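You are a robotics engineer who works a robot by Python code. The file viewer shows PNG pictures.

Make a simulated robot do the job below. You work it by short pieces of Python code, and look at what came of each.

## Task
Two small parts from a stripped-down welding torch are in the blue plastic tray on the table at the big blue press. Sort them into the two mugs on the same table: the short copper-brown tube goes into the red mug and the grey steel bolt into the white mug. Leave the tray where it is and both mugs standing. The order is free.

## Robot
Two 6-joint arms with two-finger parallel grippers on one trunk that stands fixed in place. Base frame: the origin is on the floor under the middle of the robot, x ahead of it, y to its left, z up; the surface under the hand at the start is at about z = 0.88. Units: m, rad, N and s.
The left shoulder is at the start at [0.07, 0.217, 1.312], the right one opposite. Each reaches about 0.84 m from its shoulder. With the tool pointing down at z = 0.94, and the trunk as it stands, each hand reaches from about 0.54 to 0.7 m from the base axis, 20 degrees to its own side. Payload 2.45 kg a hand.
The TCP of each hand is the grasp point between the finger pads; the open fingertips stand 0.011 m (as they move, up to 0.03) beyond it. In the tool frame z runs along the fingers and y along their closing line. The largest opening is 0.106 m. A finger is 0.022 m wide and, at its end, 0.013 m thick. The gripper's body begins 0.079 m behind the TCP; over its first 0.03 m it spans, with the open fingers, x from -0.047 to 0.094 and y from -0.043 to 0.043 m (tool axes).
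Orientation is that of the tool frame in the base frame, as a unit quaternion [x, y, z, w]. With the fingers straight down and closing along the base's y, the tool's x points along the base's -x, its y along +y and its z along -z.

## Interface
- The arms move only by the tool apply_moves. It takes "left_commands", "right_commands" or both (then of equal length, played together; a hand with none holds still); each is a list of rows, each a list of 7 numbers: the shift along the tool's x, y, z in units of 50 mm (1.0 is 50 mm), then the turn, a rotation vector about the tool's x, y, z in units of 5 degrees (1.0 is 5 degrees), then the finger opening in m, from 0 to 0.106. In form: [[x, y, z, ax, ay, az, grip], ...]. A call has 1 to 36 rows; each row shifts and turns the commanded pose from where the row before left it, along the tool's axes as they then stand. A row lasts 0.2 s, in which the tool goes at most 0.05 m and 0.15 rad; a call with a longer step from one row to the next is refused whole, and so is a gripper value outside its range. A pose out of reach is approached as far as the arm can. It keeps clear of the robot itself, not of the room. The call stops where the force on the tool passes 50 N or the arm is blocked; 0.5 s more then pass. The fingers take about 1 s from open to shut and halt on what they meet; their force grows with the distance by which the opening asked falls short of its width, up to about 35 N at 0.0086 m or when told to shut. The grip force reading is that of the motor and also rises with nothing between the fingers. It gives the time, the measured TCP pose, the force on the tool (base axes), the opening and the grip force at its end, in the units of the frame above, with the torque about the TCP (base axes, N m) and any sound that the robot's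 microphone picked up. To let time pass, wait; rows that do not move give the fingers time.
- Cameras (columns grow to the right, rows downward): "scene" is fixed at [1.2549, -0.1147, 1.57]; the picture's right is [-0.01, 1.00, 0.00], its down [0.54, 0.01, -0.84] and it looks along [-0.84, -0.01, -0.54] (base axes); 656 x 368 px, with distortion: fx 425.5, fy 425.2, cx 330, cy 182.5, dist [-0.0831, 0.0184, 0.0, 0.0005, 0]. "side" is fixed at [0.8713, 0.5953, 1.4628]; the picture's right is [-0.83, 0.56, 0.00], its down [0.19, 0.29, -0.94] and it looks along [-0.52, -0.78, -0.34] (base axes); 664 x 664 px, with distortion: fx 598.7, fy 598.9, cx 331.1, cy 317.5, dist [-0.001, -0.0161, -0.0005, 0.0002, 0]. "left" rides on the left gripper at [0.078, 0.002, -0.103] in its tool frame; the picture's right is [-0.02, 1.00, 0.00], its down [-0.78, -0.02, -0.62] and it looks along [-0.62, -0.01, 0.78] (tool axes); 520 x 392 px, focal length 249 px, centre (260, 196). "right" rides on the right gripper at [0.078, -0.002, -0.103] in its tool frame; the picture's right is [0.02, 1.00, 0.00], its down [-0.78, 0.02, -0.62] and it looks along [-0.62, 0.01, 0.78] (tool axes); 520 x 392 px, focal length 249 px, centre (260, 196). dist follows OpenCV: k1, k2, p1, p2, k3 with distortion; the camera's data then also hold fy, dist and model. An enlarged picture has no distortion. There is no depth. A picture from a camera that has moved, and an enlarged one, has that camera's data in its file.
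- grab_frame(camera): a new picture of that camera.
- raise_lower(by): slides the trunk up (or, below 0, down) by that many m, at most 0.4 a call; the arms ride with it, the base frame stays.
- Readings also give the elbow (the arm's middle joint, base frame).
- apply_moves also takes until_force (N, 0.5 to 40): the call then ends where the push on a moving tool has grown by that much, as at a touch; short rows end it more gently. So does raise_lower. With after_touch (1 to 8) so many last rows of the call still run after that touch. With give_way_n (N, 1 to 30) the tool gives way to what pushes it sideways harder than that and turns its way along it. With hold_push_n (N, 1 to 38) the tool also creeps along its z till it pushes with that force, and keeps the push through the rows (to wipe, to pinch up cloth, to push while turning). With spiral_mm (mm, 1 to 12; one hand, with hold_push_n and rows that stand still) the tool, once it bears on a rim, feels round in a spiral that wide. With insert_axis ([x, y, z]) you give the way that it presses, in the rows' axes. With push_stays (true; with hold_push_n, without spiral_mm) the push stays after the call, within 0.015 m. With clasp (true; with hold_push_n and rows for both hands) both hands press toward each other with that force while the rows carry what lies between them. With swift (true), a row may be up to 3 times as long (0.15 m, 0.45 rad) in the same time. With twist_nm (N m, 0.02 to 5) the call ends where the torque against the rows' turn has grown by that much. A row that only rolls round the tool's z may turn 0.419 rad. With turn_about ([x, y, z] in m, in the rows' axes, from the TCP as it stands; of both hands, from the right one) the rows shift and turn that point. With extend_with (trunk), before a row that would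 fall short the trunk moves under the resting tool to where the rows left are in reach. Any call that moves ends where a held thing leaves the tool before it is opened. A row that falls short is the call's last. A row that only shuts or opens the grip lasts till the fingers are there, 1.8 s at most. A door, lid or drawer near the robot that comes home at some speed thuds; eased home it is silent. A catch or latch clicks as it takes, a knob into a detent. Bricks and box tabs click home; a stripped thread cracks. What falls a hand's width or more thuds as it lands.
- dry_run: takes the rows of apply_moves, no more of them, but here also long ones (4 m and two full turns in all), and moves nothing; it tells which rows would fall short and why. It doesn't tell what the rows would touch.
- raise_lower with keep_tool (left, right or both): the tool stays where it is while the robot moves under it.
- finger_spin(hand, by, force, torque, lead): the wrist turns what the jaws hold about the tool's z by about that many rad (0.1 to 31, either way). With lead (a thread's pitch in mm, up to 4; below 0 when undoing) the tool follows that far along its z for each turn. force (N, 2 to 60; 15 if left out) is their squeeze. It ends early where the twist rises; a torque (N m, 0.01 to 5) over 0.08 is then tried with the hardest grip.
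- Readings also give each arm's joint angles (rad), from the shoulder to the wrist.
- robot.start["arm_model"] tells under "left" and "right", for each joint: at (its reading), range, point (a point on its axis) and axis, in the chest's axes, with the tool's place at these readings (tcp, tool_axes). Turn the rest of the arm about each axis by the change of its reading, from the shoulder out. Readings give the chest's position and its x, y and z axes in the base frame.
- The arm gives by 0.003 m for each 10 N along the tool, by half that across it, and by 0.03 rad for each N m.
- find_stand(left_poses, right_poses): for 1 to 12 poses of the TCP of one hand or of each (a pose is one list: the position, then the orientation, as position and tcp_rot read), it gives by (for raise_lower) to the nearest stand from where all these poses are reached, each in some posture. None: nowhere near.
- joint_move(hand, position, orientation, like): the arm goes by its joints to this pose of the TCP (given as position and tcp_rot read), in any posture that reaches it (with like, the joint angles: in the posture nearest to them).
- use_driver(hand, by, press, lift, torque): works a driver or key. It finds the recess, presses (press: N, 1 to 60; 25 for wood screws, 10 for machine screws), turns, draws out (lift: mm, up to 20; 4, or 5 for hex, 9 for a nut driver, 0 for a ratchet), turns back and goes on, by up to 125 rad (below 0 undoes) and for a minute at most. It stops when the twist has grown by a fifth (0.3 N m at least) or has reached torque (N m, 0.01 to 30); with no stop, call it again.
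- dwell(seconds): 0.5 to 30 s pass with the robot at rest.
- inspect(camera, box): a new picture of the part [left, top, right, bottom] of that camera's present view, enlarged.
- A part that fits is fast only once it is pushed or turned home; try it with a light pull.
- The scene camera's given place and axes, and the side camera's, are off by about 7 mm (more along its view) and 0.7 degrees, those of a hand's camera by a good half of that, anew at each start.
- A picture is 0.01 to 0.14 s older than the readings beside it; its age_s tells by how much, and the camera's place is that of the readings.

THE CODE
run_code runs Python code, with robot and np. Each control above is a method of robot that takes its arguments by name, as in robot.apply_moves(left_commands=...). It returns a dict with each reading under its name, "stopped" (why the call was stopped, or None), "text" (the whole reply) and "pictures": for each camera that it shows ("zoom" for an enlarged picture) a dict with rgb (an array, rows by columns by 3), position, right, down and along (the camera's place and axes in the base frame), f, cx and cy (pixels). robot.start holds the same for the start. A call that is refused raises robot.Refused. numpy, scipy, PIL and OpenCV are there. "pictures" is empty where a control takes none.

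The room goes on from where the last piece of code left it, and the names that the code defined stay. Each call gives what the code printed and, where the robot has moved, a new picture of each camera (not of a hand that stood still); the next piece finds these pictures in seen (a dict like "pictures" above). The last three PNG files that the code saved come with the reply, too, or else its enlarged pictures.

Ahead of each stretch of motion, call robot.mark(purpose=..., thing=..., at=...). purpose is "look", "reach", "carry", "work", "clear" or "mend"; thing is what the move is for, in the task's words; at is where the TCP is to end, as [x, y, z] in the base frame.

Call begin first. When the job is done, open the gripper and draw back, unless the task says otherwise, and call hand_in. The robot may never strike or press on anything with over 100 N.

Request:
begin()

```text
The code runs in /workdir/runs/start0.
time_s: 0.0
left_position: [0.4018, 0.337, 1.2146]
left_tcp_rot: [0.0, 1.0, 0.001, 0.0]
left_ft_force: [0.3, -0.2, -0.3]
left_wrist_torque: [0.02, -0.02, 0.01]
left_width: 0.1061
left_finger_force: 0.0
left_joint angles: [-0.009, 2.368, 0.0, 2.058, 2.302, -1.218, 0.356]
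left_elbow: [0.1021, 0.4227, 1.5242]
right_position: [0.3674, -0.3894, 1.2367]
right_tcp_rot: [-0.001, 1.0, 0.0, -0.001]
right_ft_force: [0.0, -0.2, 0.5]
right_wrist_torque: [0.01, 0.0, 0.01]
right_width: 0.1059
right_finger_force: 0.1
right_joint angles: [0.387, 1.684, 0.0, 2.056, 1.854, -1.861, 0.504]
right_elbow: [0.083, -0.5139, 1.3549]
trunk travel left (down, up): [-0.785, 0.155]
chest position: [0.0025, -0.0006, 1.3124]
chest axes: [[1.0, 0.0, -0.0019], [0.0, 1.0, 0.0003], [0.0019, -0.0003, 1.0]]
at 0 s; pictures: scene, right, left, side
```

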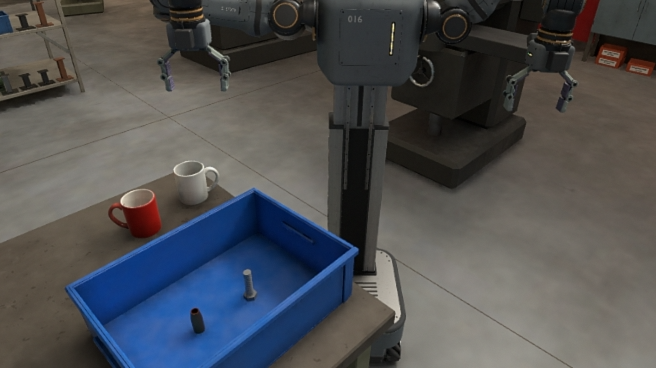

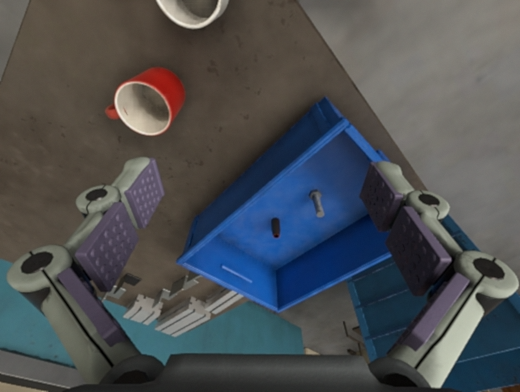

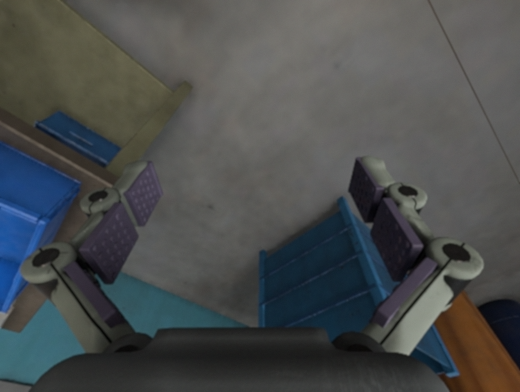

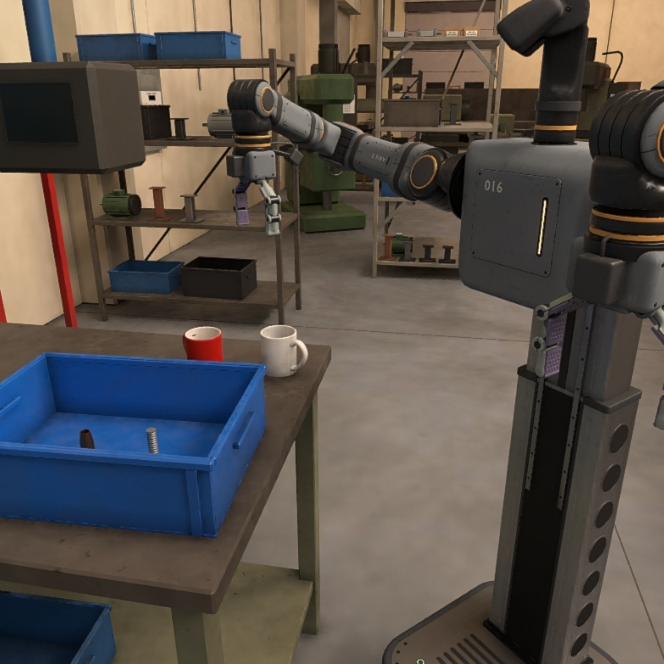

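```python
import numpy as np, cv2
from PIL import Image
print(robot.start.keys())
for k,p in robot.start['pictures'].items():
    print(k,{a:b for a,b in p.items() if a!='rgb'})
print(robot.start['arm_model'])
z1=robot.inspect(camera='scene',box=[170,250,280,345])
z2=robot.inspect(camera='side',box=[60,400,180,480])
z3=robot.inspect(camera='right',box=[255,175,345,250])
for z in (z1,z2,z3):
    print(z['text']); print({a:b for a,b in z['pictures']['zoom'].items() if a!='rgb'}, z['pictures']['zoom']['rgb'].shape)
```

```text
dict_keys(['stopped', 'text', 'time_s', 'left_position', 'left_tcp_rot', 'left_ft_force', 'left_wrist_torque', 'left_width', 'left_finger_force', 'left_joint angles', 'left_elbow', 'right_position', 'right_tcp_rot', 'right_ft_force', 'right_wrist_torque', 'right_width', 'right_finger_force', 'right_joint angles', 'right_elbow', 'trunk travel left (down, up)', 'chest position', 'chest axes', 'pictures', 'arm_model'])
scene {'position': array([ 1.2549, -0.1147,  1.57  ]), 'right': array([-0.0099,  1.    ,  0.    ]), 'down': array([ 0.5412,  0.0054, -0.8409]), 'along': array([-0.8408, -0.0083, -0.5413]), 'f': 425.5, 'cx': 330.0, 'cy': 182.5, 'fy': 425.2, 'dist': array([-0.0831,  0.0184,  0.    ,  0.0005,  0.    ]), 'model': 'radial', 'age_s': 0.078}
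right {'position': array([ 0.2918, -0.3911,  1.3396]), 'right': array([-0.022 ,  0.9998,  0.0022]), 'down': array([0.7838, 0.0159, 0.6207]), 'along': array([ 0.6206,  0.0154, -0.784 ]), 'f': 249.4, 'cx': 260.0, 'cy': 196.0, 'age_s': 0.049}
left {'position': array([0.3236, 0.3388, 1.3186]), 'right': array([2.220e-02, 9.998e-01, 4.000e-04]), 'down': array([ 0.7833, -0.0176,  0.6214]), 'along': array([ 0.6212, -0.0135, -0.7835]), 'f': 249.4, 'cx': 260.0, 'cy': 196.0, 'age_s': 0.049}
side {'position': array([0.8713, 0.5953, 1.4628]), 'right': array([-0.8298,  0.5581,  0.    ]), 'down': array([ 0.1921,  0.2856, -0.9389]), 'along': array([-0.524 , -0.7791, -0.3441]), 'f': 598.7, 'cx': 331.1, 'cy': 317.5, 'fy': 598.9, 'dist': array([-0.001 , -0.0161, -0.0005,  0.0002,  0.    ]), 'model': 'radial', 'age_s': 0.077}
{'left': {'at': [-0.00942, 2.36876, 0.0, 2.05844, 2.30279, -1.21859, 0.35552], 'range': [[-1.15192, 2.96706], [-0.40143, 2.56563], [0.0, 0.0], [0.03491, 2.51327], [-2.86234, 2.86234], [-2.00713, 0.95993], [-3.00197, 3.00197]], 'point': [[0.0674, 0.1481, 0.0005], [0.0674, 0.2171, 0.0005], [0.0679, 0.2795, 0.0644], [0.0986, 0.425, 0.2133], [0.2035, 0.4095, 0.1966], [0.3966, 0.3377, 0.1216], [0.3968, 0.3377, 0.0666]], 'axis': [[0.0, -1.0, 0.0003], [1.0, 0.0, -0.0075], [0.0, 0.0, 0.0], [-0.0052, 0.7157, -0.6984], [-0.8809, 0.3273, 0.3419], [-0.3486, -0.9373, -0.0008], [-0.0033, 0.0004, 1.0]], 'slides': [False, False, False, False, False, False, False], 'tcp': [0.3973, 0.3376, -0.0954], 'tool_axes': [[-1.0, 0.0004, -0.0033], [0.0004, 1.0, -0.0004], [0.0033, -0.0004, -1.0]]}, 'right': {'at': [0.38729, 1.68354, 0.0, 2.056, 1.85371, -1.85982, 0.5044], 'range': [[-1.15192, 2.96706], [-0.40143, 2.56563], [0.0, 0.0], [0.03491, 2.51327], [-2.86234, 2.86234], [-2.00713, 0.95993], [-3.00197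, 3.00197]], 'point': [[0.0674, -0.1472, 0.0006], [0.0674, -0.2162, 0.0006], [0.0636, -0.3049, 0.01], [0.0821, -0.5119, 0.043], [0.1802, -0.4901, 0.0805], [0.364, -0.3885, 0.1435], [0.3642, -0.3885, 0.0885]], 'axis': [[0.0, -1.0, 0.0003], [-0.9252, -0.0001, -0.3795], [0.0, 0.0, 0.0], [-0.3771, 0.1128, 0.9193], [0.8383, 0.4635, 0.287], [0.4833, -0.8754, 0.002], [0.0027, -0.0008, -1.0]], 'slides': [False, False, False, False, False, False, False], 'tcp': [0.3646, -0.3887, -0.0735], 'tool_axes': [[-1.0, -0.0001, -0.0027], [-0.0001, 1.0, -0.0008], [0.0027, -0.0008, -1.0]]}}
3.77 times; it has an f, cx and cy of its own
{'position': array([ 1.2549, -0.1147,  1.57  ]), 'right': array([-0.0099,  1.    ,  0.    ]), 'down': array([ 0.5412,  0.0054, -0.8409]), 'along': array([-0.8408, -0.0083, -0.5413]), 'f': 1605.8, 'cx': 731.9, 'cy': -255.8, 'age_s': 0.078} (373, 656, 3)
5.51 times; it has an f, cx and cy of its own
{'position': array([0.8713, 0.5953, 1.4628]), 'right': array([-0.8298,  0.5581,  0.    ]), 'down': array([ 0.1921,  0.2856, -0.9389]), 'along': array([-0.524 , -0.7791, -0.3441]), 'f': 3299.6, 'cx': 1497.2, 'cy': -344.2, 'age_s': 0.077} (664, 664, 3)
5.23 times; it has an f, cx and cy of its own
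{'position': array([ 0.2918, -0.3911,  1.3396]), 'right': array([-0.022 ,  0.9998,  0.0022]), 'down': array([0.7838, 0.0159, 0.6207]), 'along': array([ 0.6206,  0.0154, -0.784 ]), 'f': 1303.4, 'cx': 50.9, 'cy': 109.8, 'age_s': 0.049} (392, 520, 3)
at 0 s; pictures: 002_zoom.png, 003_zoom.png, 004_zoom.png
```

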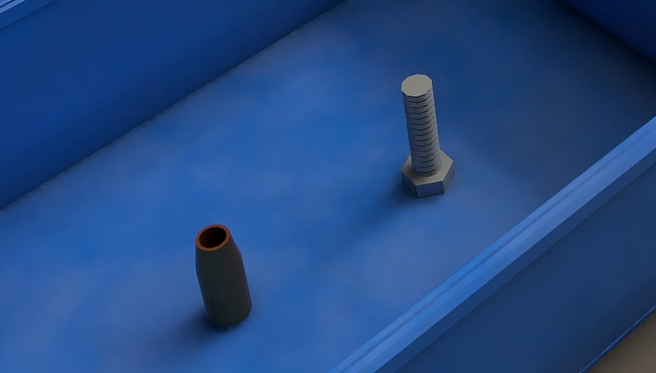

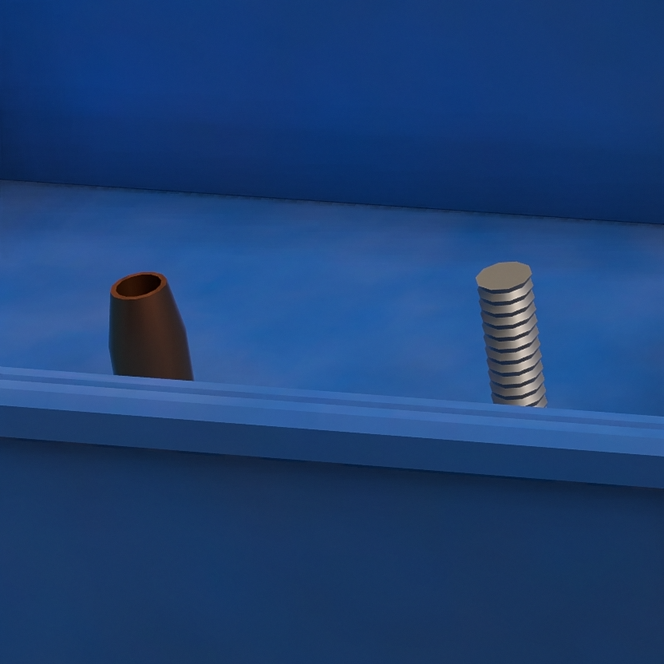

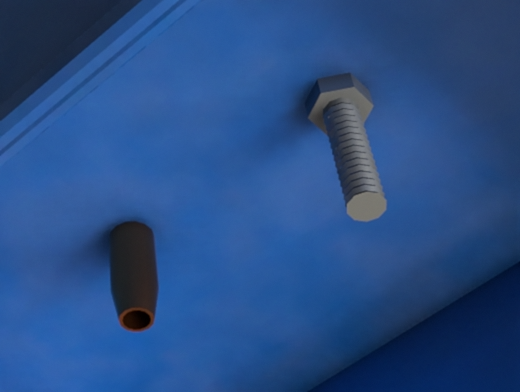

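```python
def ray(p,u,v):
    fy=p.get('fy',p['f'])
    if 'dist' in p:
        K=np.array([[p['f'],0,p['cx']],[0,fy,p['cy']],[0,0,1.]])
        x,y=cv2.undistortPoints(np.array([[[u,v]]],float),K,np.array(p['dist'],float))[0,0]
    else:
        x=(u-p['cx'])/p['f'];y=(v-p['cy'])/fy
    d=np.array(p['along'])+x*np.array(p['right'])+y*np.array(p['down'])
    return np.array(p['position'],float),d/np.linalg.norm(d)
def tri(rs):
    A=np.zeros((3,3));b=np.zeros(3)
    for o,d in rs:
        M=np.eye(3)-np.outer(d,d);A+=M;b+=M@o
    x=np.linalg.solve(A,b)
    return x.round(4),[round(float(np.linalg.norm(np.cross(x-o,d))),4) for o,d in rs]
def onz(r,z):
    o,d=r;return (o+d*(z-o[2])/d[2]).round(4)
def proj(p,X):
    v=np.array(X)-p['position'];z=v@p['along']
    return np.array([p['cx']+p['f']*(v@p['right'])/z,p['cy']+p.get('fy',p['f'])*(v@p['down'])/z])
Z1,Z2,Z3=[z['pictures']['zoom'] for z in (z1,z2,z3)]
S=robot.start['pictures']
print('tube top',tri([ray(Z1,212.5,237),ray(Z2,138,285),ray(Z3,136.5,319)]))
print('bolt top',tri([ray(Z1,417,85),ray(Z2,503.5,276),ray(Z3,366,206)]))
print('tube base',tri([ray(Z1,229,312),ray(Z3,131,235)]))
print('bolt head top',tri([ray(Z1,427.5,167),ray(Z3,340,107)]))
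m1=robot.inspect(camera='scene',box=[100,150,230,245])
m2=robot.inspect(camera='side',box=[170,305,320,395])
m3=robot.inspect(camera='right',box=[90,0,250,145])
M1,M2,M3=[z['pictures']['zoom'] for z in (m1,m2,m3)]
```

```text
tube top (array([ 0.7273, -0.3568,  0.9435]), [0.0162, 0.0024, 0.0146])
bolt top (array([ 0.64  , -0.2721,  0.9606]), [0.0148, 0.0028, 0.0137])
tube base (array([ 0.729 , -0.3574,  0.8907]), [0.016, 0.016])
bolt head top (array([ 0.639 , -0.273 ,  0.9012]), [0.0149, 0.0149])
at 0 s; pictures: 005_zoom.png, 006_zoom.png, 007_zoom.png
```

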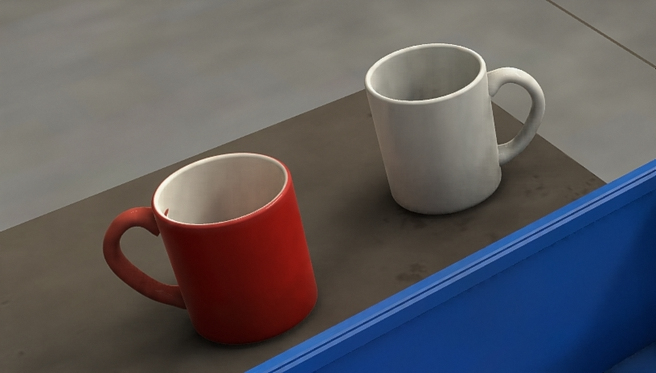

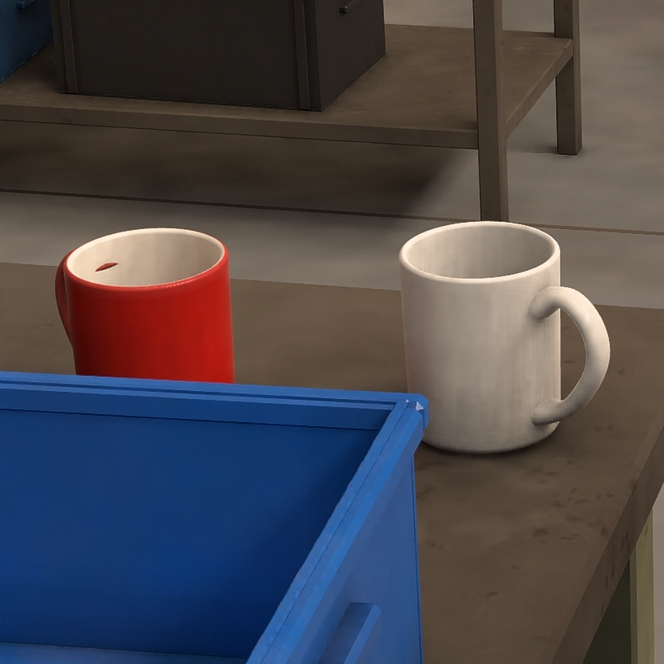

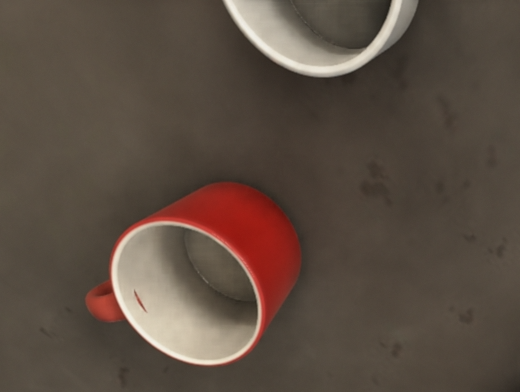

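```python
g1=robot.inspect(camera='scene',box=[145,30,245,100])['pictures']['zoom']
g2=robot.inspect(camera='side',box=[205,140,315,250])['pictures']['zoom']
g3=robot.inspect(camera='scene',box=[490,50,590,120])['pictures']['zoom']
from scipy.spatial.transform import Rotation as R
for h,gs in (('right',(g1,g2)),('left',(g3,))):
    P=np.array(robot.start[h+'_position']);Rm=R.from_quat(robot.start[h+'_tcp_rot'])
    for g in gs:
        print(h,[proj(g,P+Rm.apply([0,s*0.053,0.011])).round(1) for s in (-1,1)])
```

```text
right [array([291. , 350.4]), array([535.2, 351.1])]
right [array([257. , 536.9]), array([418.2, 597.7])]
left [array([197.4, 336.7]), array([446.8, 337.3])]
at 0 s; pictures: 008_zoom.png, 009_zoom.png, 010_zoom.png
```

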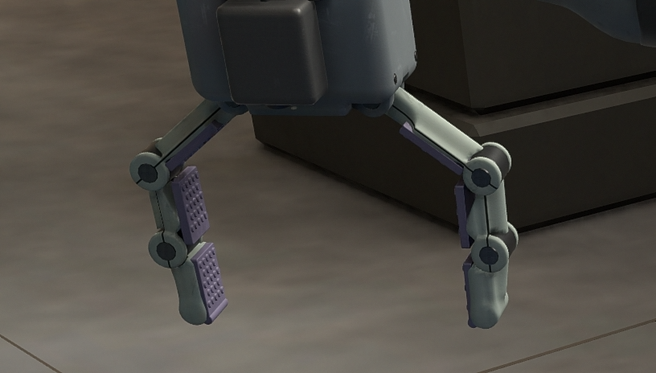

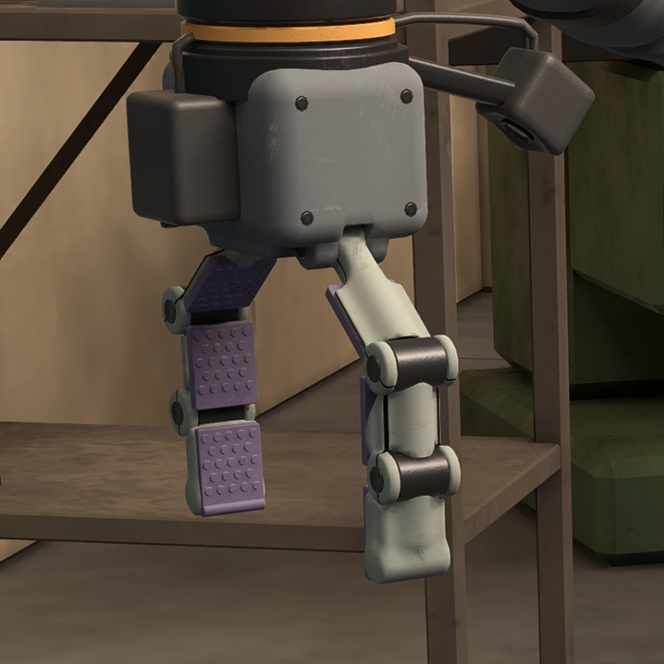

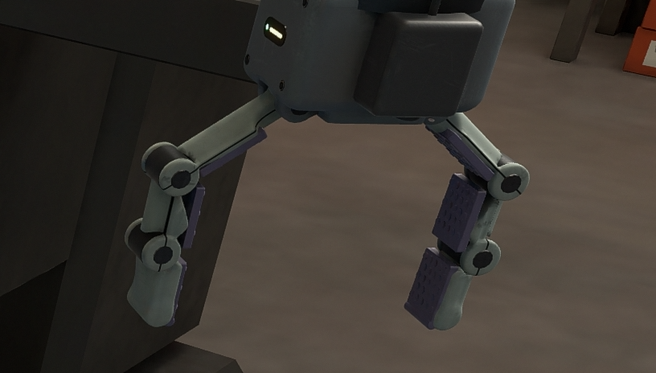

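```python
h1=robot.inspect(camera='right',box=[90,140,200,240])['pictures']['zoom']
h2=robot.inspect(camera='right',box=[330,140,440,240])['pictures']['zoom']
P=np.array(robot.start['right_position']);Rm=R.from_quat(robot.start['right_tcp_rot'])
for g,s in ((h1,-1),(h2,1)):
    print([proj(g,P+Rm.apply([x,s*0.053,0.011])).round(1) for x in (-0.011,0.011)], g['f'],g['cx'],g['cy'])
```

```text
[array([343.8, 194.9]), array([308.1,  61.4])] 977.6 710.8 219.5
[array([127.3, 205.5]), array([168.1,  74.7])] 977.6 -230.0 219.5
at 0 s; pictures: 011_zoom.png, 012_zoom.png
```

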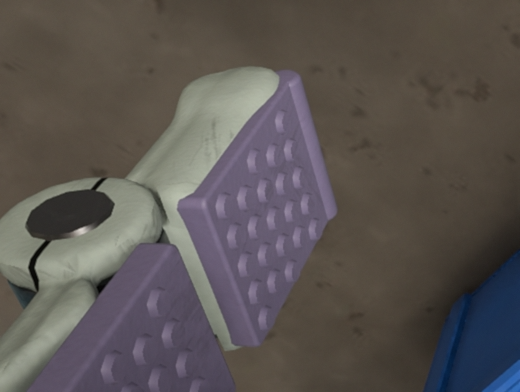

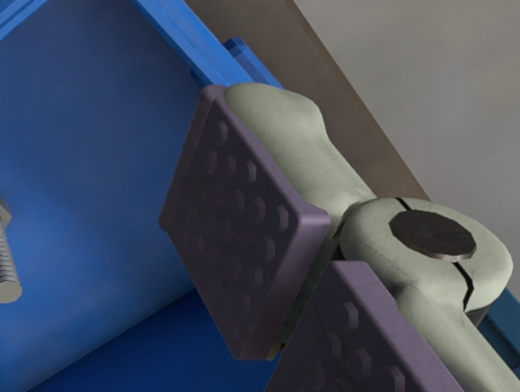

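```python
def zoom(cam,u,v,w=40):
    return robot.inspect(camera=cam,box=[int(u-w),int(v-w),int(u+w),int(v+w)])['pictures']['zoom']
def montage(ps,name,size=368):
    ims=[];offs=[]
    for p in ps:
        im=p['rgb'];h,w=im.shape[:2]
        x0=(w-size)//2;y0=(h-size)//2
        ims.append(im[y0:y0+size,x0:x0+size]);offs.append((x0,y0))
    Image.fromarray(np.concatenate(ims,1).astype(np.uint8)).save(name)
    return offs
cs=[zoom('scene',254,190,32),zoom('scene',357,251,32),zoom('scene',68,289,32),zoom('scene',393,311,32)]
os_=montage(cs,'cs.png')
cd=[zoom('side',265,367,55),zoom('side',212,462,55),zoom('side',56,354,55),zoom('side',213,595,55)]
od_=montage(cd,'cd.png')
cr=[zoom('right',345,120,33),zoom('right',178,262,33),zoom('right',278,311,33)]
or_=montage(cr,'cr.png')
print(os_,od_,or_)
```

```text
[(144, 2), (144, 2), (144, 2), (144, 2)] [(148, 148), (148, 148), (148, 148), (148, 148)] [(76, 12), (76, 12), (76, 12)]
at 0 s; pictures: cs.png, cd.png, cr.png
```

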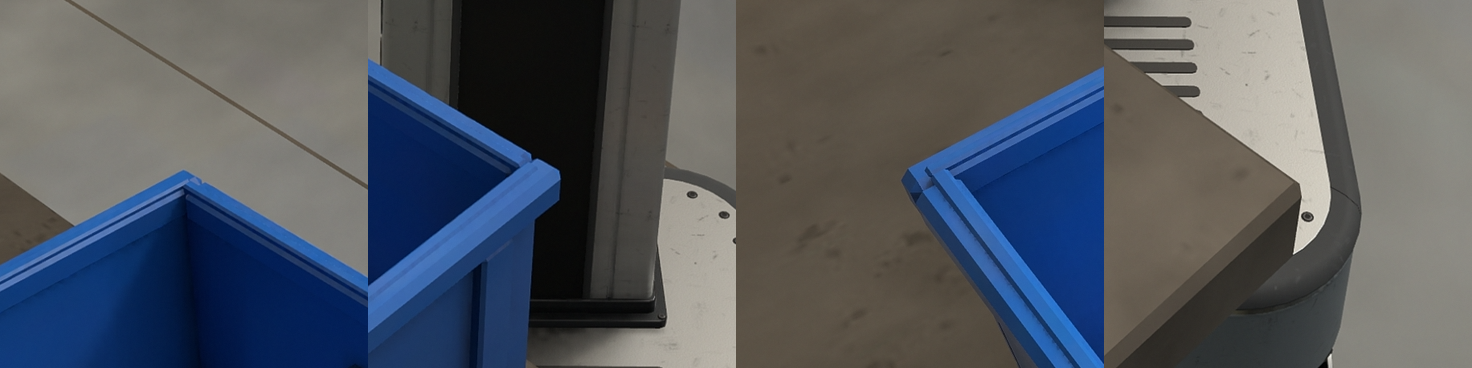

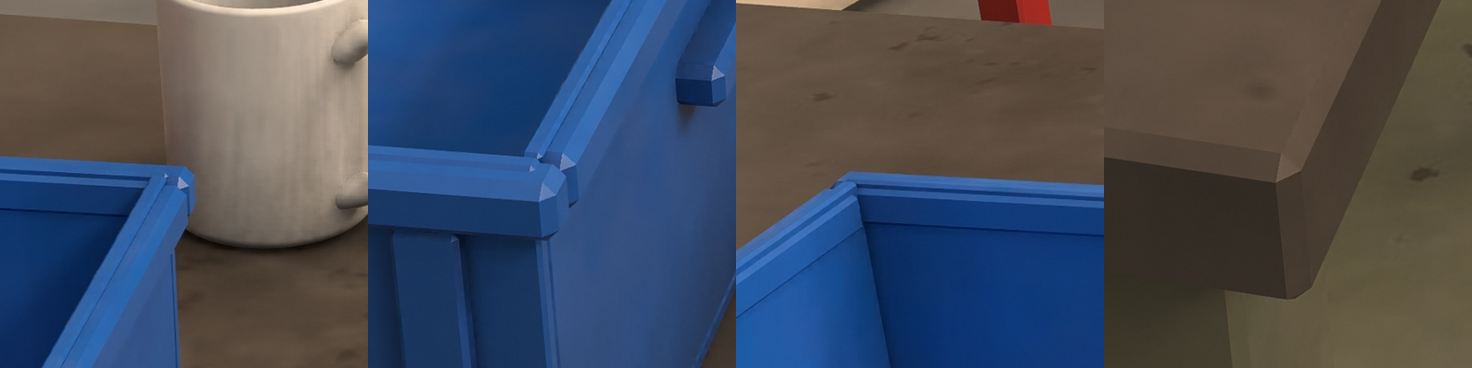

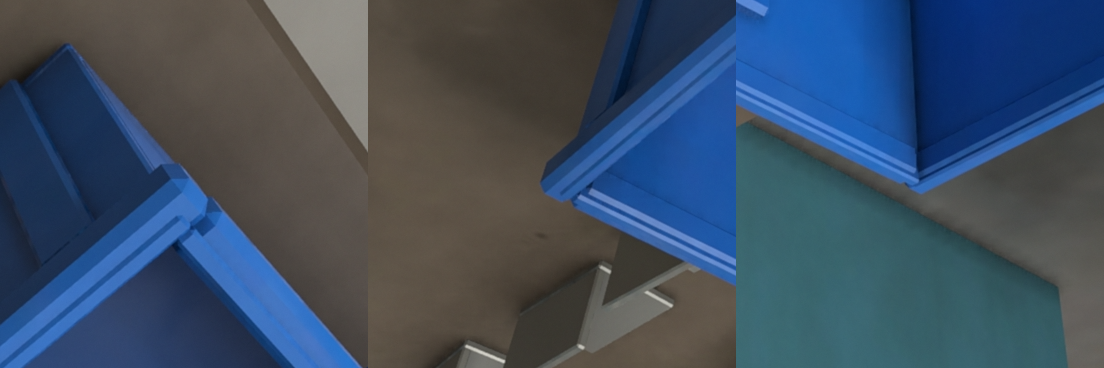

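```python
from scipy.optimize import least_squares
def o(ps,offs,i,u,v): return (ps[i],u+offs[i][0],v+offs[i][1])
obs=[] # cam, picture,u,v,point,sigma(px in that picture)
def add(name,cam,p,u,v,s=2.): obs.append((cam,p,u,v,name,s))
add('tube_top','scene',Z1,212.5,237,1);add('tube_top','side',Z2,138,285,1.5);add('tube_top','right',Z3,136.5,319,1)
add('bolt_top','scene',Z1,417,85,1);add('bolt_top','side',Z2,503.5,276,1.5);add('bolt_top','right',Z3,366,206,1)
add('tube_base','scene',Z1,229,311,3);add('tube_base','right',Z3,131,236,3)
add('bolt_head','scene',Z1,427.5,167,2);add('bolt_head','right',Z3,340,109,2)
add('A','scene',*o(cs,os_,0,185,188),4);add('A','side',*o(cd,od_,0,155,177),4);add('A','right',*o(cr,or_,0,180,240),4)
add('B','scene',*o(cs,os_,1,147,168),4);add('B','side',*o(cd,od_,1,157,157),4)
add('C','scene',*o(cs,os_,2,214,172),4);add('C','side',*o(cd,od_,2,120,187),4);add('C','right',*o(cr,or_,1,224,187),4)
add('T','scene',*o(cs,os_,3,189,184),3);add('T','side',*o(cd,od_,3,178,156),3)
add('red','scene',M1,221,189);add('red','side',M2,146,257);add('red','right',M3,187,291)
add('white','scene',M1,425,73);add('white','side',M2,480,252)
def tip(h,s,x=0):
    P=np.array(robot.start[h+'_position']);Rm=R.from_quat(robot.start[h+'_tcp_rot'])
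    return lambda q:P+Rm.apply([x,s*(0.054+q[0]),0.011+q[1]])
known={'r-':tip('right',-1),'r+':tip('right',1),'l-':tip('left',-1),'l+':tip('left',1),
 'r--':tip('right',-1,-.011),'r-+':tip('right',-1,.011),'r+-':tip('right',1,-.011),'r++':tip('right',1,.011)}
add('r-','scene',g1,219,313,4);add('r+','scene',g1,469,316,5);add('r-','side',g2,234,512,4);add('r+','side',g2,398,572,8)
add('l-','scene',g3,160,315,7);add('l+','scene',g3,417,318,4)
add('r--','right',h1,336,214,6);add('r-+','right',h1,298,72,6);add('r+-','right',h2,160,222,6);add('r++','right',h2,204,87,6)
Rr0=R.from_quat(robot.start['right_tcp_rot'])
def corr(p,c):
    A=np.array([p['right'],p['down'],p['along']]).T
    A2=A@R.from_rotvec(c[3:]).as_matrix()
    q=dict(p);q['position']=np.array(p['position'])+A@c[:3];q['right'],q['down'],q['along']=A2.T
    return q
def bundle(show=True):
    names=sorted({x[4] for x in obs if x[4] not in known})
    cams=['scene','side','right']
    X0=[tri([ray(x[1],x[2],x[3]) for x in obs if x[4]==n])[0] for n in names]
    sig=np.array([[.007,.007,.012,.012,.012,.012]]*2+[[.004,.004,.006,.007,.007,.007]])
    def f(v):
        C=v[:18].reshape(3,6);q=v[18:20];X=v[20:].reshape(-1,3);r=[]
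        for cam,p,u,vv,n,s in obs:
            x=known[n](q) if n in known else X[names.index(n)]
            r+=list((proj(corr(p,C[cams.index(cam)]),x)-[u,vv])/s)
        return np.r_[r,(C/sig).ravel(),q/0.002]
    sol=least_squares(f,np.r_[np.zeros(20),np.ravel(X0)],x_scale=0.01)
    C=dict(zip(cams,sol.x[:18].reshape(3,6)));X=dict(zip(names,sol.x[20:].reshape(-1,3)))
    sd=np.sqrt(np.diag(np.linalg.inv(sol.jac.T@sol.jac)))[20:].reshape(-1,3)
    if show:
        for k in C:print(k,C[k].round(4))
        print('q',sol.x[18:20].round(4),'cost',sol.cost)
        for i,k in enumerate(X):print(k,X[k].round(4),sd[i].round(4))
        print([(x[0],x[4],sol.fun[2*i:2*i+2].round(1)) for i,x in enumerate(obs) if np.abs(sol.fun[2*i:2*i+2]).max()>1.5])
    return C,X
C,X=bundle()
print('D',onz(ray(corr(cr[2],C['right']),181+76,179+12),X['A'][2]))
```

```text
scene [ 0.0077  0.0049  0.0203 -0.0028  0.016  -0.0054]
side [-0.0021 -0.0004 -0.0063 -0.0074  0.0078  0.0034]
right [-0.001  -0.0019  0.0038 -0.002  -0.005  -0.0028]
q [-0.0001 -0.0012] cost 8.219006016739332
A [ 0.4325 -0.2738  1.0085] [0.0014 0.0012 0.0023]
B [ 0.6262 -0.0599  1.0079] [0.0019 0.002  0.0027]
C [ 0.7399 -0.5464  1.0077] [0.002  0.0021 0.0029]
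T [0.67   0.0311 0.8783] [0.0022 0.002  0.003 ]
bolt_head [ 0.6403 -0.2613  0.8939] [0.0019 0.0017 0.0029]
bolt_top [ 0.6408 -0.2613  0.9551] [0.0016 0.0015 0.0025]
red [ 0.4214 -0.5604  0.9736] [0.0016 0.0019 0.0027]
tube_base [ 0.7266 -0.3463  0.8854] [0.0023 0.002  0.0033]
tube_top [ 0.7259 -0.3461  0.9389] [0.0018 0.0017 0.0027]
white [ 0.2818 -0.4743  0.9735] [0.0027 0.0027 0.0031]
[]
D [ 0.9353 -0.3335  1.0085]
at 0 s; pictures: none, as the robot has not moved
```

```python
def cray(cam,p,u,v): return ray(corr(p,C[cam]),u,v)
def circ(P):
    P=np.array(P)[:,:2];A=np.c_[2*P,np.ones(len(P))];s=np.linalg.lstsq(A,(P**2).sum(1),rcond=None)[0]
    return s[:2].round(4),round(float(np.sqrt(s[2]+s[:2]@s[:2])),4)
print('red inner',circ([onz(cray('right',M3,u,v),0.9725) for u,v in [(117,270),(165,226),(258,310),(210,359),(140,325),(225,250)]]))
print('red inner',circ([onz(cray('scene',M1,u,v),0.9725) for u,v in [(157,203),(285,177),(225,156),(205,222)]]))
print('white inner',circ([onz(cray('scene',M1,u,v),0.9725) for u,v in [(370,81),(481,66),(428,46),(420,100)]]))
for n,(a,b) in {'red':((69,264),(222,250)),'white':((406,255),(553,249))}.items():
    p=corr(M2,C['side']);dd=(X[n]-p['position'])@p['along'];print(n,'inner dia',np.hypot(a[0]-b[0],a[1]-b[1])*dd/p['f'])
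def onx(r,x):
    o_,d=r;return o_+d*(x-o_[0])/d[0]
P0=np.array(robot.start['right_position'])
for n,(u,v),dx in [('dist L',(163,250),.015),('dist R',(489,256),.015),('distL edge',(148,250),.015),('prox L',(147,173),.015),('prox R',(481,178),.015),('prox edge',(129,172),.015),('tip out L',(180,312),.011),('pad L',(209,323),.011),('pad top L',(194,260),.011),('tip out R',(500,318),.011)]:
    print(n,(onx(cray('scene',g1,u,v),P0[0]+dx)-P0).round(4))
def ony(r,y):
    o_,d=r;return o_+d*(y-o_[1])/d[1]
for n,(u,v) in [('kn front',(376,480)),('kn back',(455,470))]:
    print(n,(ony(cray('side',g2,u,v),P0[1]+0.067)-P0).round(4))
p=corr(Z3,C['right'])
print('tube dia',45*((X['tube_top']-[0,0,.02]-p['position'])@p['along'])/p['f'],'bolt dia',40*((X['bolt_top']-p['position'])@p['along'])/p['f'])
p=corr(Z2,C['side']);print([ (dz,proj(p,X['tube_top']-[0,0,dz]).round()) for dz in (0,.015,.02,.025)])
RD=R.from_quat([0,1,0,0])
def ori(yaw,tilt): # yaw about z (deg); tilt: fingers lean outward (deg)
    return R.from_euler('z',yaw,degrees=True)*R.from_euler('y',-tilt,degrees=True)*RD
print(ori(0,20).apply([0,0,1]))
for n,pos,yaw in (('bolt',[0.6405,-0.2613,0.968],0),('boltup',[0.6405,-0.2613,1.12],0),('tube',[0.72,-0.345,0.94],-10),('tubeup',[0.72,-0.345,1.04],-10),('white',[0.2818,-0.4743,0.975],-30),('red',[0.4214,-0.5604,0.975],-30)):
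    for t in (0,10,15,20,25,30):
        r=robot.find_stand(right_poses=[list(pos)+list(ori(yaw,t).as_quat())])
        print(n,t,r['text'][:120].replace('\n',' '))
```

```text
red inner (array([ 0.4244, -0.5605]), 0.036)
red inner (array([ 0.4185, -0.5612]), 0.0365)
white inner (array([ 0.2787, -0.4748]), 0.0367)
red inner dia 0.07592201481596718
white inner dia 0.07311373185432875
dist L [ 0.015  -0.0649  0.0221]
dist R [0.015  0.0674 0.0213]
distL edge [ 0.015 -0.071  0.022]
prox L [ 0.015  -0.0649  0.0536]
prox R [0.015  0.0681 0.0533]
prox edge [ 0.015  -0.072   0.0539]
tip out L [ 0.011  -0.0649 -0.0056]
pad L [ 0.011  -0.0537 -0.0103]
pad top L [ 0.011  -0.0547  0.0167]
tip out R [ 0.011   0.0678 -0.0065]
kn front [0.0132 0.067  0.0215]
kn back [-0.0131  0.067   0.0215]
tube dia 0.020580606027020627 bolt dia 0.015826250877104826
[(0, array([138., 285.])), (0.015, array([145., 328.])), (0.02, array([147., 342.])), (0.025, array([150., 356.]))]
[ 0.34202014  0.         -0.93969262]
bolt 0 by: -0.1
bolt 10 by: -0.1
bolt 15 by: -0.1
bolt 20 by: -0.1
bolt 25 by: 0.0
bolt 30 by: 0.0
boltup 0 by: 0.1
boltup 10 by: 0.1
boltup 15 by: 0.0
boltup 20 by: 0.0
boltup 25 by: 0.0
boltup 30 by: 0.0
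tube 0 by: None
tube 10 by: None
tube 15 by: None
tube 20 by: -0.2
tube 25 by: -0.1
tube 30 by: -0.2
tubeup 0 by: None
tubeup 10 by: None
tubeup 15 by: None
tubeup 20 by: -0.1
tubeup 25 by: 0.0
tubeup 30 by: -0.1
white 0 by: None
white 10 by: -0.5
white 15 by: -0.5
white 20 by: -0.5
white 25 by: -0.5
white 30 by: -0.5
red 0 by: -0.1
red 10 by: 0.1
red 15 by: 0.1
red 20 by: 0.1
red 25 by: 0.1
red 30 by: 0.1
at 0 s; pictures: scene, side
```

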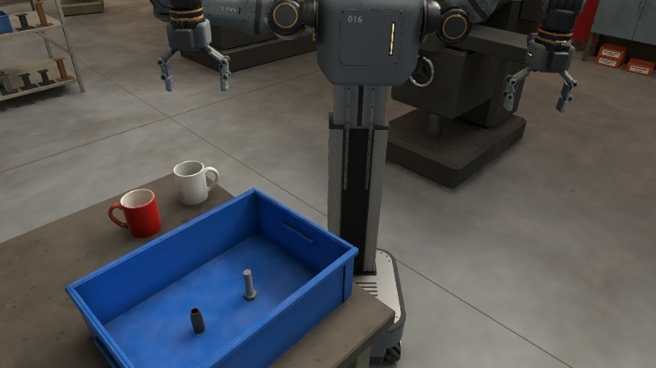

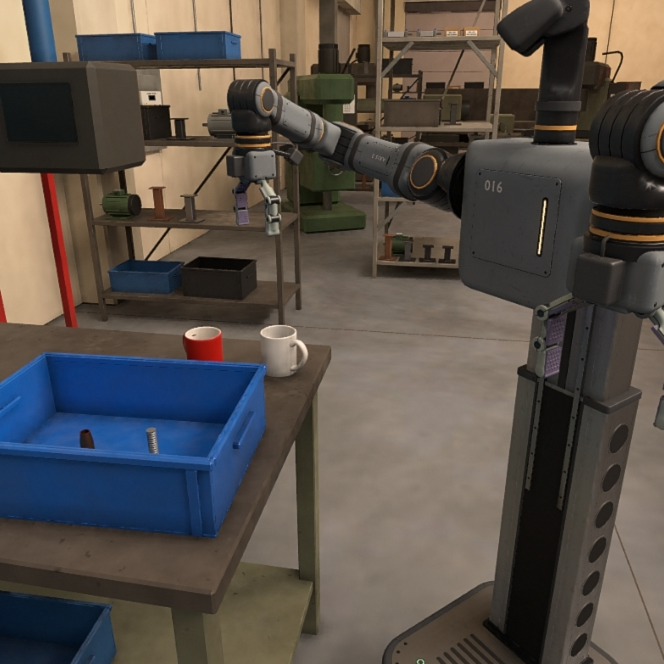

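```python
AM=robot.start['arm_model']['right']
q0=np.array(AM['at']);RG=np.array(AM['range']);PT=np.array(AM['point']);AX=np.array(AM['axis'])
chest=np.array(robot.start['chest position']);CA=np.array(robot.start['chest axes']).T
J=[0,1,3,4,5,6]
def fk(q,dz=0,pts=False):
    Rr=np.eye(3);t=np.zeros(3);P=[]
    for i in J:
        P.append(Rr@PT[i]+t)
        Ri=R.from_rotvec(AX[i]/np.linalg.norm(AX[i])*(q[i]-q0[i])).as_matrix()
        t=Rr@(PT[i]-Ri@PT[i])+t;Rr=Rr@Ri
    c=chest+[0,0,dz]
    p=c+CA@(Rr@np.array(AM['tcp'])+t);M=CA@Rr@np.array(AM['tool_axes']).T
    if pts: return [c+CA@x for x in P]
    return p,M
def ik(pos,rot,dz=0,qs=None,bounded=True):
    qs=q0 if qs is None else qs
    Mt=rot.as_matrix()
    def f(v):
        q=np.zeros(7);q[J]=v;p,M=fk(q,dz)
        return np.r_[p-pos,0.2*R.from_matrix(Mt.T@M).as_rotvec()]
    b=(RG[J,0],RG[J,1]) if bounded else (-np.inf,np.inf)
    s=least_squares(f,np.clip(qs[J],RG[J,0]+1e-4,RG[J,1]-1e-4),bounds=b)
    q=np.zeros(7);q[J]=s.x
    return q,np.linalg.norm(s.fun)
print(fk(q0))
np.set_printoptions(precision=3,suppress=True,linewidth=160)
for n,pos,yaw in (('bolt',[0.6405,-0.2613,0.968],0),('boltup',[0.6405,-0.2613,1.10],0),('tube',[0.72,-0.345,0.94],-10),('tubeup',[0.71,-0.345,1.04],-10),('white',[0.2818,-0.4743,0.975],-45),('whiteup',[0.2818,-0.4743,1.09],-45),('red',[0.4214,-0.5604,0.975],-40),('redup',[0.4214,-0.5604,1.07],-40)):
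  for dz in (0,-0.1):
    for t in (0,10,20,25,30):
        q,e=ik(np.array(pos),ori(yaw,t),dz)
        print(n,dz,t,q,round(e,4),'margin',np.minimum(q-RG[:,0],RG[:,1]-q)[J].min().round(2),'elbow',fk(q,dz,True)[2])
```

```text
1.469  0.12  -1.837 -0.013] 0.0 margin 0.17 elbow [ 0.286 -0.254  1.01 ]
bolt -0.1 25 [ 0.651  0.134  0.     1.557  0.134 -1.772 -0.002] 0.0 margin 0.24 elbow [ 0.272 -0.257  0.996]
bolt -0.1 30 [ 0.587  0.145  0.     1.635  0.146 -1.697  0.009] 0.0 margin 0.31 elbow [ 0.258 -0.26   0.984]
boltup 0 0 [ 1.09   0.088  0.     0.921  0.047 -2.007 -0.058] 0.0113 margin 0.0 elbow [ 0.346 -0.243  1.202]
boltup 0 10 [ 0.908  0.105  0.     1.268  0.086 -2.003 -0.035] 0.0 margin 0.0 elbow [ 0.321 -0.248  1.154]
boltup 0 20 [ 0.776  0.125  0.     1.478  0.12  -1.906 -0.012] 0.0 margin 0.1 elbow [ 0.298 -0.254  1.123]
boltup 0 25 [ 0.712  0.136  0.     1.568  0.136 -1.843 -0.   ] 0.0 margin 0.16 elbow [ 0.285 -0.257  1.109]
boltup 0 30 [ 0.648  0.147  0.     1.648  0.149 -1.772  0.012] 0.0 margin 0.24 elbow [ 0.271 -0.261  1.096]
boltup -0.1 0 [ 1.539  0.078  0.     0.388  0.003 -2.007 -0.077] 0.0266 margin 0.0 elbow [ 0.367 -0.24   1.233]
boltup -0.1 10 [ 1.166  0.102  0.     1.073  0.072 -2.007 -0.051] 0.0376 margin 0.0 elbow [ 0.354 -0.247  1.123]
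boltup -0.1 20 [ 0.97   0.13   0.     1.446  0.129 -2.007 -0.014] 0.0182 margin 0.0 elbow [ 0.33  -0.255  1.07 ]
boltup -0.1 25 [ 0.926  0.135  0.     1.539  0.136 -2.007 -0.003] 0.006 margin 0.0 elbow [ 0.323 -0.257  1.059]
boltup -0.1 30 [ 0.877  0.143  0.     1.622  0.146 -1.975  0.008] 0.0 margin 0.03 elbow [ 0.315 -0.259  1.047]
tube 0 0 [ 1.22   0.19   0.     0.191  0.065 -1.274 -0.014] 0.0402 margin 0.16 elbow [ 0.355 -0.273  1.24 ]
tube 0 10 [ 1.207  0.19   0.     0.191  0.07  -1.175 -0.015] 0.0158 margin 0.16 elbow [ 0.354 -0.273  1.237]
tube 0 20 [ 0.988  0.198  0.     0.561  0.106 -1.21   0.008] 0.0 margin 0.53 elbow [ 0.33  -0.275  1.177]
tube 0 25 [ 0.861  0.205  0.     0.764  0.121 -1.198  0.029] 0.0 margin 0.61 elbow [ 0.31  -0.277  1.145]
tube 0 30 [ 0.765  0.211  0.     0.899  0.129 -1.151  0.047] 0.0 margin 0.61 elbow [ 0.293 -0.279  1.123]
tube -0.1 0 [ 1.379  0.195  0.     0.191  0.037 -1.468 -0.017] 0.0287 margin 0.16 elbow [ 0.362 -0.274  1.186]
tube -0.1 10 [ 1.372  0.196  0.     0.191  0.041 -1.38  -0.018] 0.0034 margin 0.16 elbow [ 0.362 -0.275  1.184]
tube -0.1 20 [ 1.017  0.215  0.     0.819  0.109 -1.495  0.022] 0.0 margin 0.51 elbow [ 0.333 -0.28   1.085]
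tube -0.1 25 [ 0.918  0.225  0.     0.972  0.126 -1.463  0.04 ] 0.0 margin 0.54 elbow [ 0.318 -0.283  1.06 ]
tube -0.1 30 [ 0.833  0.234  0.     1.093  0.137 -1.413  0.057] 0.0 margin 0.59 elbow [ 0.304 -0.286  1.04 ]
tubeup 0 0 [ 1.379  0.198  0.     0.191  0.037 -1.493 -0.02 ] 0.022 margin 0.16 elbow [ 0.362 -0.275  1.286]
tubeup 0 10 [ 1.239  0.203  0.     0.441  0.068 -1.511 -0.01 ] 0.0 margin 0.41 elbow [ 0.355 -0.277  1.246]
tubeup 0 20 [ 0.964  0.224  0.     0.913  0.123 -1.537  0.03 ] 0.0 margin 0.47 elbow [ 0.325 -0.283  1.172]
tubeup 0 25 [ 0.873  0.234  0.     1.05   0.138 -1.497  0.048] 0.0 margin 0.51 elbow [ 0.311 -0.286  1.15 ]
tubeup 0 30 [ 0.793  0.244  0.     1.162  0.149 -1.441  0.066] 0.0 margin 0.57 elbow [ 0.296 -0.289  1.131]
tubeup -0.1 0 [ 1.539  0.198  0.     0.191  0.006 -1.652 -0.022] 0.0213 margin 0.16 elbow [ 0.362 -0.275  1.233]
tubeup -0.1 10 [ 1.385  0.205  0.     0.477  0.042 -1.691 -0.015] 0.0 margin 0.32 elbow [ 0.362 -0.277  1.188]
tubeup -0.1 20 [ 1.124  0.227  0.     0.942  0.104 -1.724  0.02 ] 0.0 margin 0.28 elbow [ 0.344 -0.284  1.114]
tubeup -0.1 25 [ 1.035  0.239  0.     1.085  0.124 -1.693  0.038] 0.0 margin 0.31 elbow [ 0.334 -0.287  1.091]
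tubeup -0.1 30 [ 0.955  0.251  0.     1.205  0.14  -1.645  0.056] 0.0 margin 0.36 elbow [ 0.322 -0.291  1.071]
white 0 0 [-0.447  1.57   0.     1.855  1.464 -1.412  1.091] 0.074 margin 0.6 elbow [ 0.097 -0.514  1.3  ]
white 0 10 [-0.493  1.57   0.     2.039  1.172 -1.403  1.381] 0.0846 margin 0.47 elbow [ 0.096 -0.514  1.299]
white 0 20 [-0.614  1.57   0.     2.225  0.798 -1.433  1.709] 0.0872 margin 0.29 elbow [ 0.094 -0.514  1.296]
white 0 25 [-0.702  1.57   0.     2.297  0.596 -1.459  1.859] 0.0852 margin 0.22 elbow [ 0.092 -0.514  1.294]
white 0 30 [-0.798  1.57   0.     2.347  0.399 -1.488  1.988] 0.0813 margin 0.17 elbow [ 0.091 -0.514  1.292]
white -0.1 0 [-0.117  1.57   0.     1.877  1.566 -1.795  1.096] 0.0926 margin 0.21 elbow [ 0.099 -0.514  1.209]
white -0.1 10 [-0.132  1.57   0.     2.063  1.373 -1.784  1.306] 0.104 margin 0.22 elbow [ 0.099 -0.514  1.209]
white -0.1 20 [-0.204  1.57   0.     2.272  1.117 -1.799  1.556] 0.1098 margin 0.21 elbow [ 0.099 -0.514  1.207]
white -0.1 25 [-0.269  1.57   0.     2.371  0.963 -1.817  1.681] 0.1102 margin 0.14 elbow [ 0.098 -0.514  1.205]
white -0.1 30 [-0.356  1.57   0.     2.456  0.793 -1.84   1.796] 0.1089 margin 0.06 elbow [ 0.098 -0.514  1.202]
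whiteup 0 0 [-0.064  1.57   0.     1.878  1.583 -1.846  1.097] 0.0935 margin 0.16 elbow [ 0.099 -0.514  1.311]
whiteup 0 10 [-0.074  1.57   0.     2.062  1.402 -1.835  1.295] 0.105 margin 0.17 elbow [ 0.099 -0.514  1.311]
whiteup 0 20 [-0.136  1.57   0.     2.269  1.166 -1.847  1.532] 0.1112 margin 0.16 elbow [ 0.099 -0.514  1.309]
whiteup 0 25 [-0.196  1.57   0.     2.37   1.022 -1.863  1.652] 0.112 margin 0.14 elbow [ 0.099 -0.514  1.307]
whiteup 0 30 [-0.276  1.57   0.     2.459  0.86  -1.884  1.765] 0.1112 margin 0.05 elbow [ 0.098 -0.514  1.304]
whiteup -0.1 0 [ 0.208  1.696  0.     1.868  1.775 -2.007  1.091] 0.0866 margin 0.0 elbow [ 0.091 -0.512  1.255]
whiteup -0.1 10 [ 0.251  1.683  0.     2.019  1.648 -2.007  1.223] 0.0976 margin 0.0 elbow [ 0.09  -0.513  1.252]
whiteup -0.1 20 [ 0.263  1.682  0.     2.194  1.51  -2.007  1.382] 0.1062 margin 0.0 elbow [ 0.09  -0.513  1.252]
whiteup -0.1 25 [ 0.252  1.688  0.     2.288  1.433 -2.007  1.473] 0.1092 margin 0.0 elbow [ 0.09  -0.512  1.254]
whiteup -0.1 30 [ 0.228  1.699  0.     2.384  1.35  -2.007  1.57 ] 0.1114 margin 0.0 elbow [ 0.09  -0.512  1.257]
red 0 0 [ 0.049  1.189  0.     1.436  1.186 -1.57   0.573] 0.0 margin 0.44 elbow [ 0.105 -0.493  1.203]
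red 0 10 [-0.362  1.571  0.     1.594  1.433 -1.098  0.776] 0.005 margin 0.79 elbow [ 0.098 -0.514  1.302]
red 0 20 [-0.399  1.571  0.     1.677  1.225 -1.027  0.961] 0.0223 margin 0.75 elbow [ 0.097 -0.514  1.301]
red 0 25 [-0.428  1.571  0.     1.727  1.088 -0.999  1.086] 0.0294 margin 0.72 elbow [ 0.097 -0.514  1.301]
red 0 30 [-0.466  1.571  0.     1.78   0.925 -0.979  1.235] 0.035 margin 0.69 elbow [ 0.096 -0.514  1.299]
red -0.1 0 [ 0.057  1.452  0.     1.512  1.449 -1.621  0.64 ] 0.0 margin 0.39 elbow [ 0.102 -0.512  1.179]
red -0.1 10 [-0.066  1.571  0.     1.589  1.459 -1.446  0.731] 0.0198 margin 0.56 elbow [ 0.099 -0.514  1.211]
red -0.1 20 [-0.087  1.57   0.     1.676  1.312 -1.39   0.855] 0.0394 margin 0.62 elbow [ 0.099 -0.514  1.21 ]
red -0.1 25 [-0.105  1.571  0.     1.729  1.22  -1.366  0.937] 0.0481 margin 0.64 elbow [ 0.099 -0.514  1.21 ]
red -0.1 30 [-0.132  1.57   0.     1.787  1.11  -1.347  1.037] 0.056 margin 0.66 elbow [ 0.099 -0.514  1.209]
redup 0 0 [ 0.052  1.443  0.     1.511  1.44  -1.615  0.639] 0.0 margin 0.39 elbow [ 0.102 -0.512  1.276]
redup 0 10 [-0.081  1.571  0.     1.589  1.459 -1.43   0.733] 0.0196 margin 0.58 elbow [ 0.099 -0.514  1.31 ]
redup 0 20 [-0.103  1.57   0.     1.677  1.309 -1.374  0.859] 0.039 margin 0.63 elbow [ 0.099 -0.514  1.31 ]
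redup 0 25 [-0.121  1.57   0.     1.729  1.214 -1.35   0.944] 0.0478 margin 0.66 elbow [ 0.099 -0.514  1.309]
redup 0 30 [-0.149  1.571  0.     1.788  1.103 -1.33   1.046] 0.0555 margin 0.68 elbow [ 0.099 -0.514  1.308]
redup -0.1 0 [-0.04   1.821  0.     1.485  1.824 -1.553  0.615] 0.0 margin 0.45 elbow [ 0.102 -0.505  1.285]
redup -0.1 10 [ 0.213  1.571  0.     1.59   1.465 -1.706  0.701] 0.0151 margin 0.3 elbow [ 0.099 -0.514  1.219]
redup -0.1 20 [ 0.204  1.571  0.     1.669  1.355 -1.657  0.778] 0.0356 margin 0.35 elbow [ 0.099 -0.514  1.219]
redup -0.1 25 [ 0.195  1.57   0.     1.715  1.29  -1.634  0.829] 0.0452 margin 0.37 elbow [ 0.099 -0.514  1.219]
redup -0.1 30 [ 0.18   1.57   0.     1.765  1.217 -1.614  0.891] 0.0544 margin 0.39 elbow [ 0.099 -0.514  1.218]
at 0 s; pictures: none, as the robot has not moved
```

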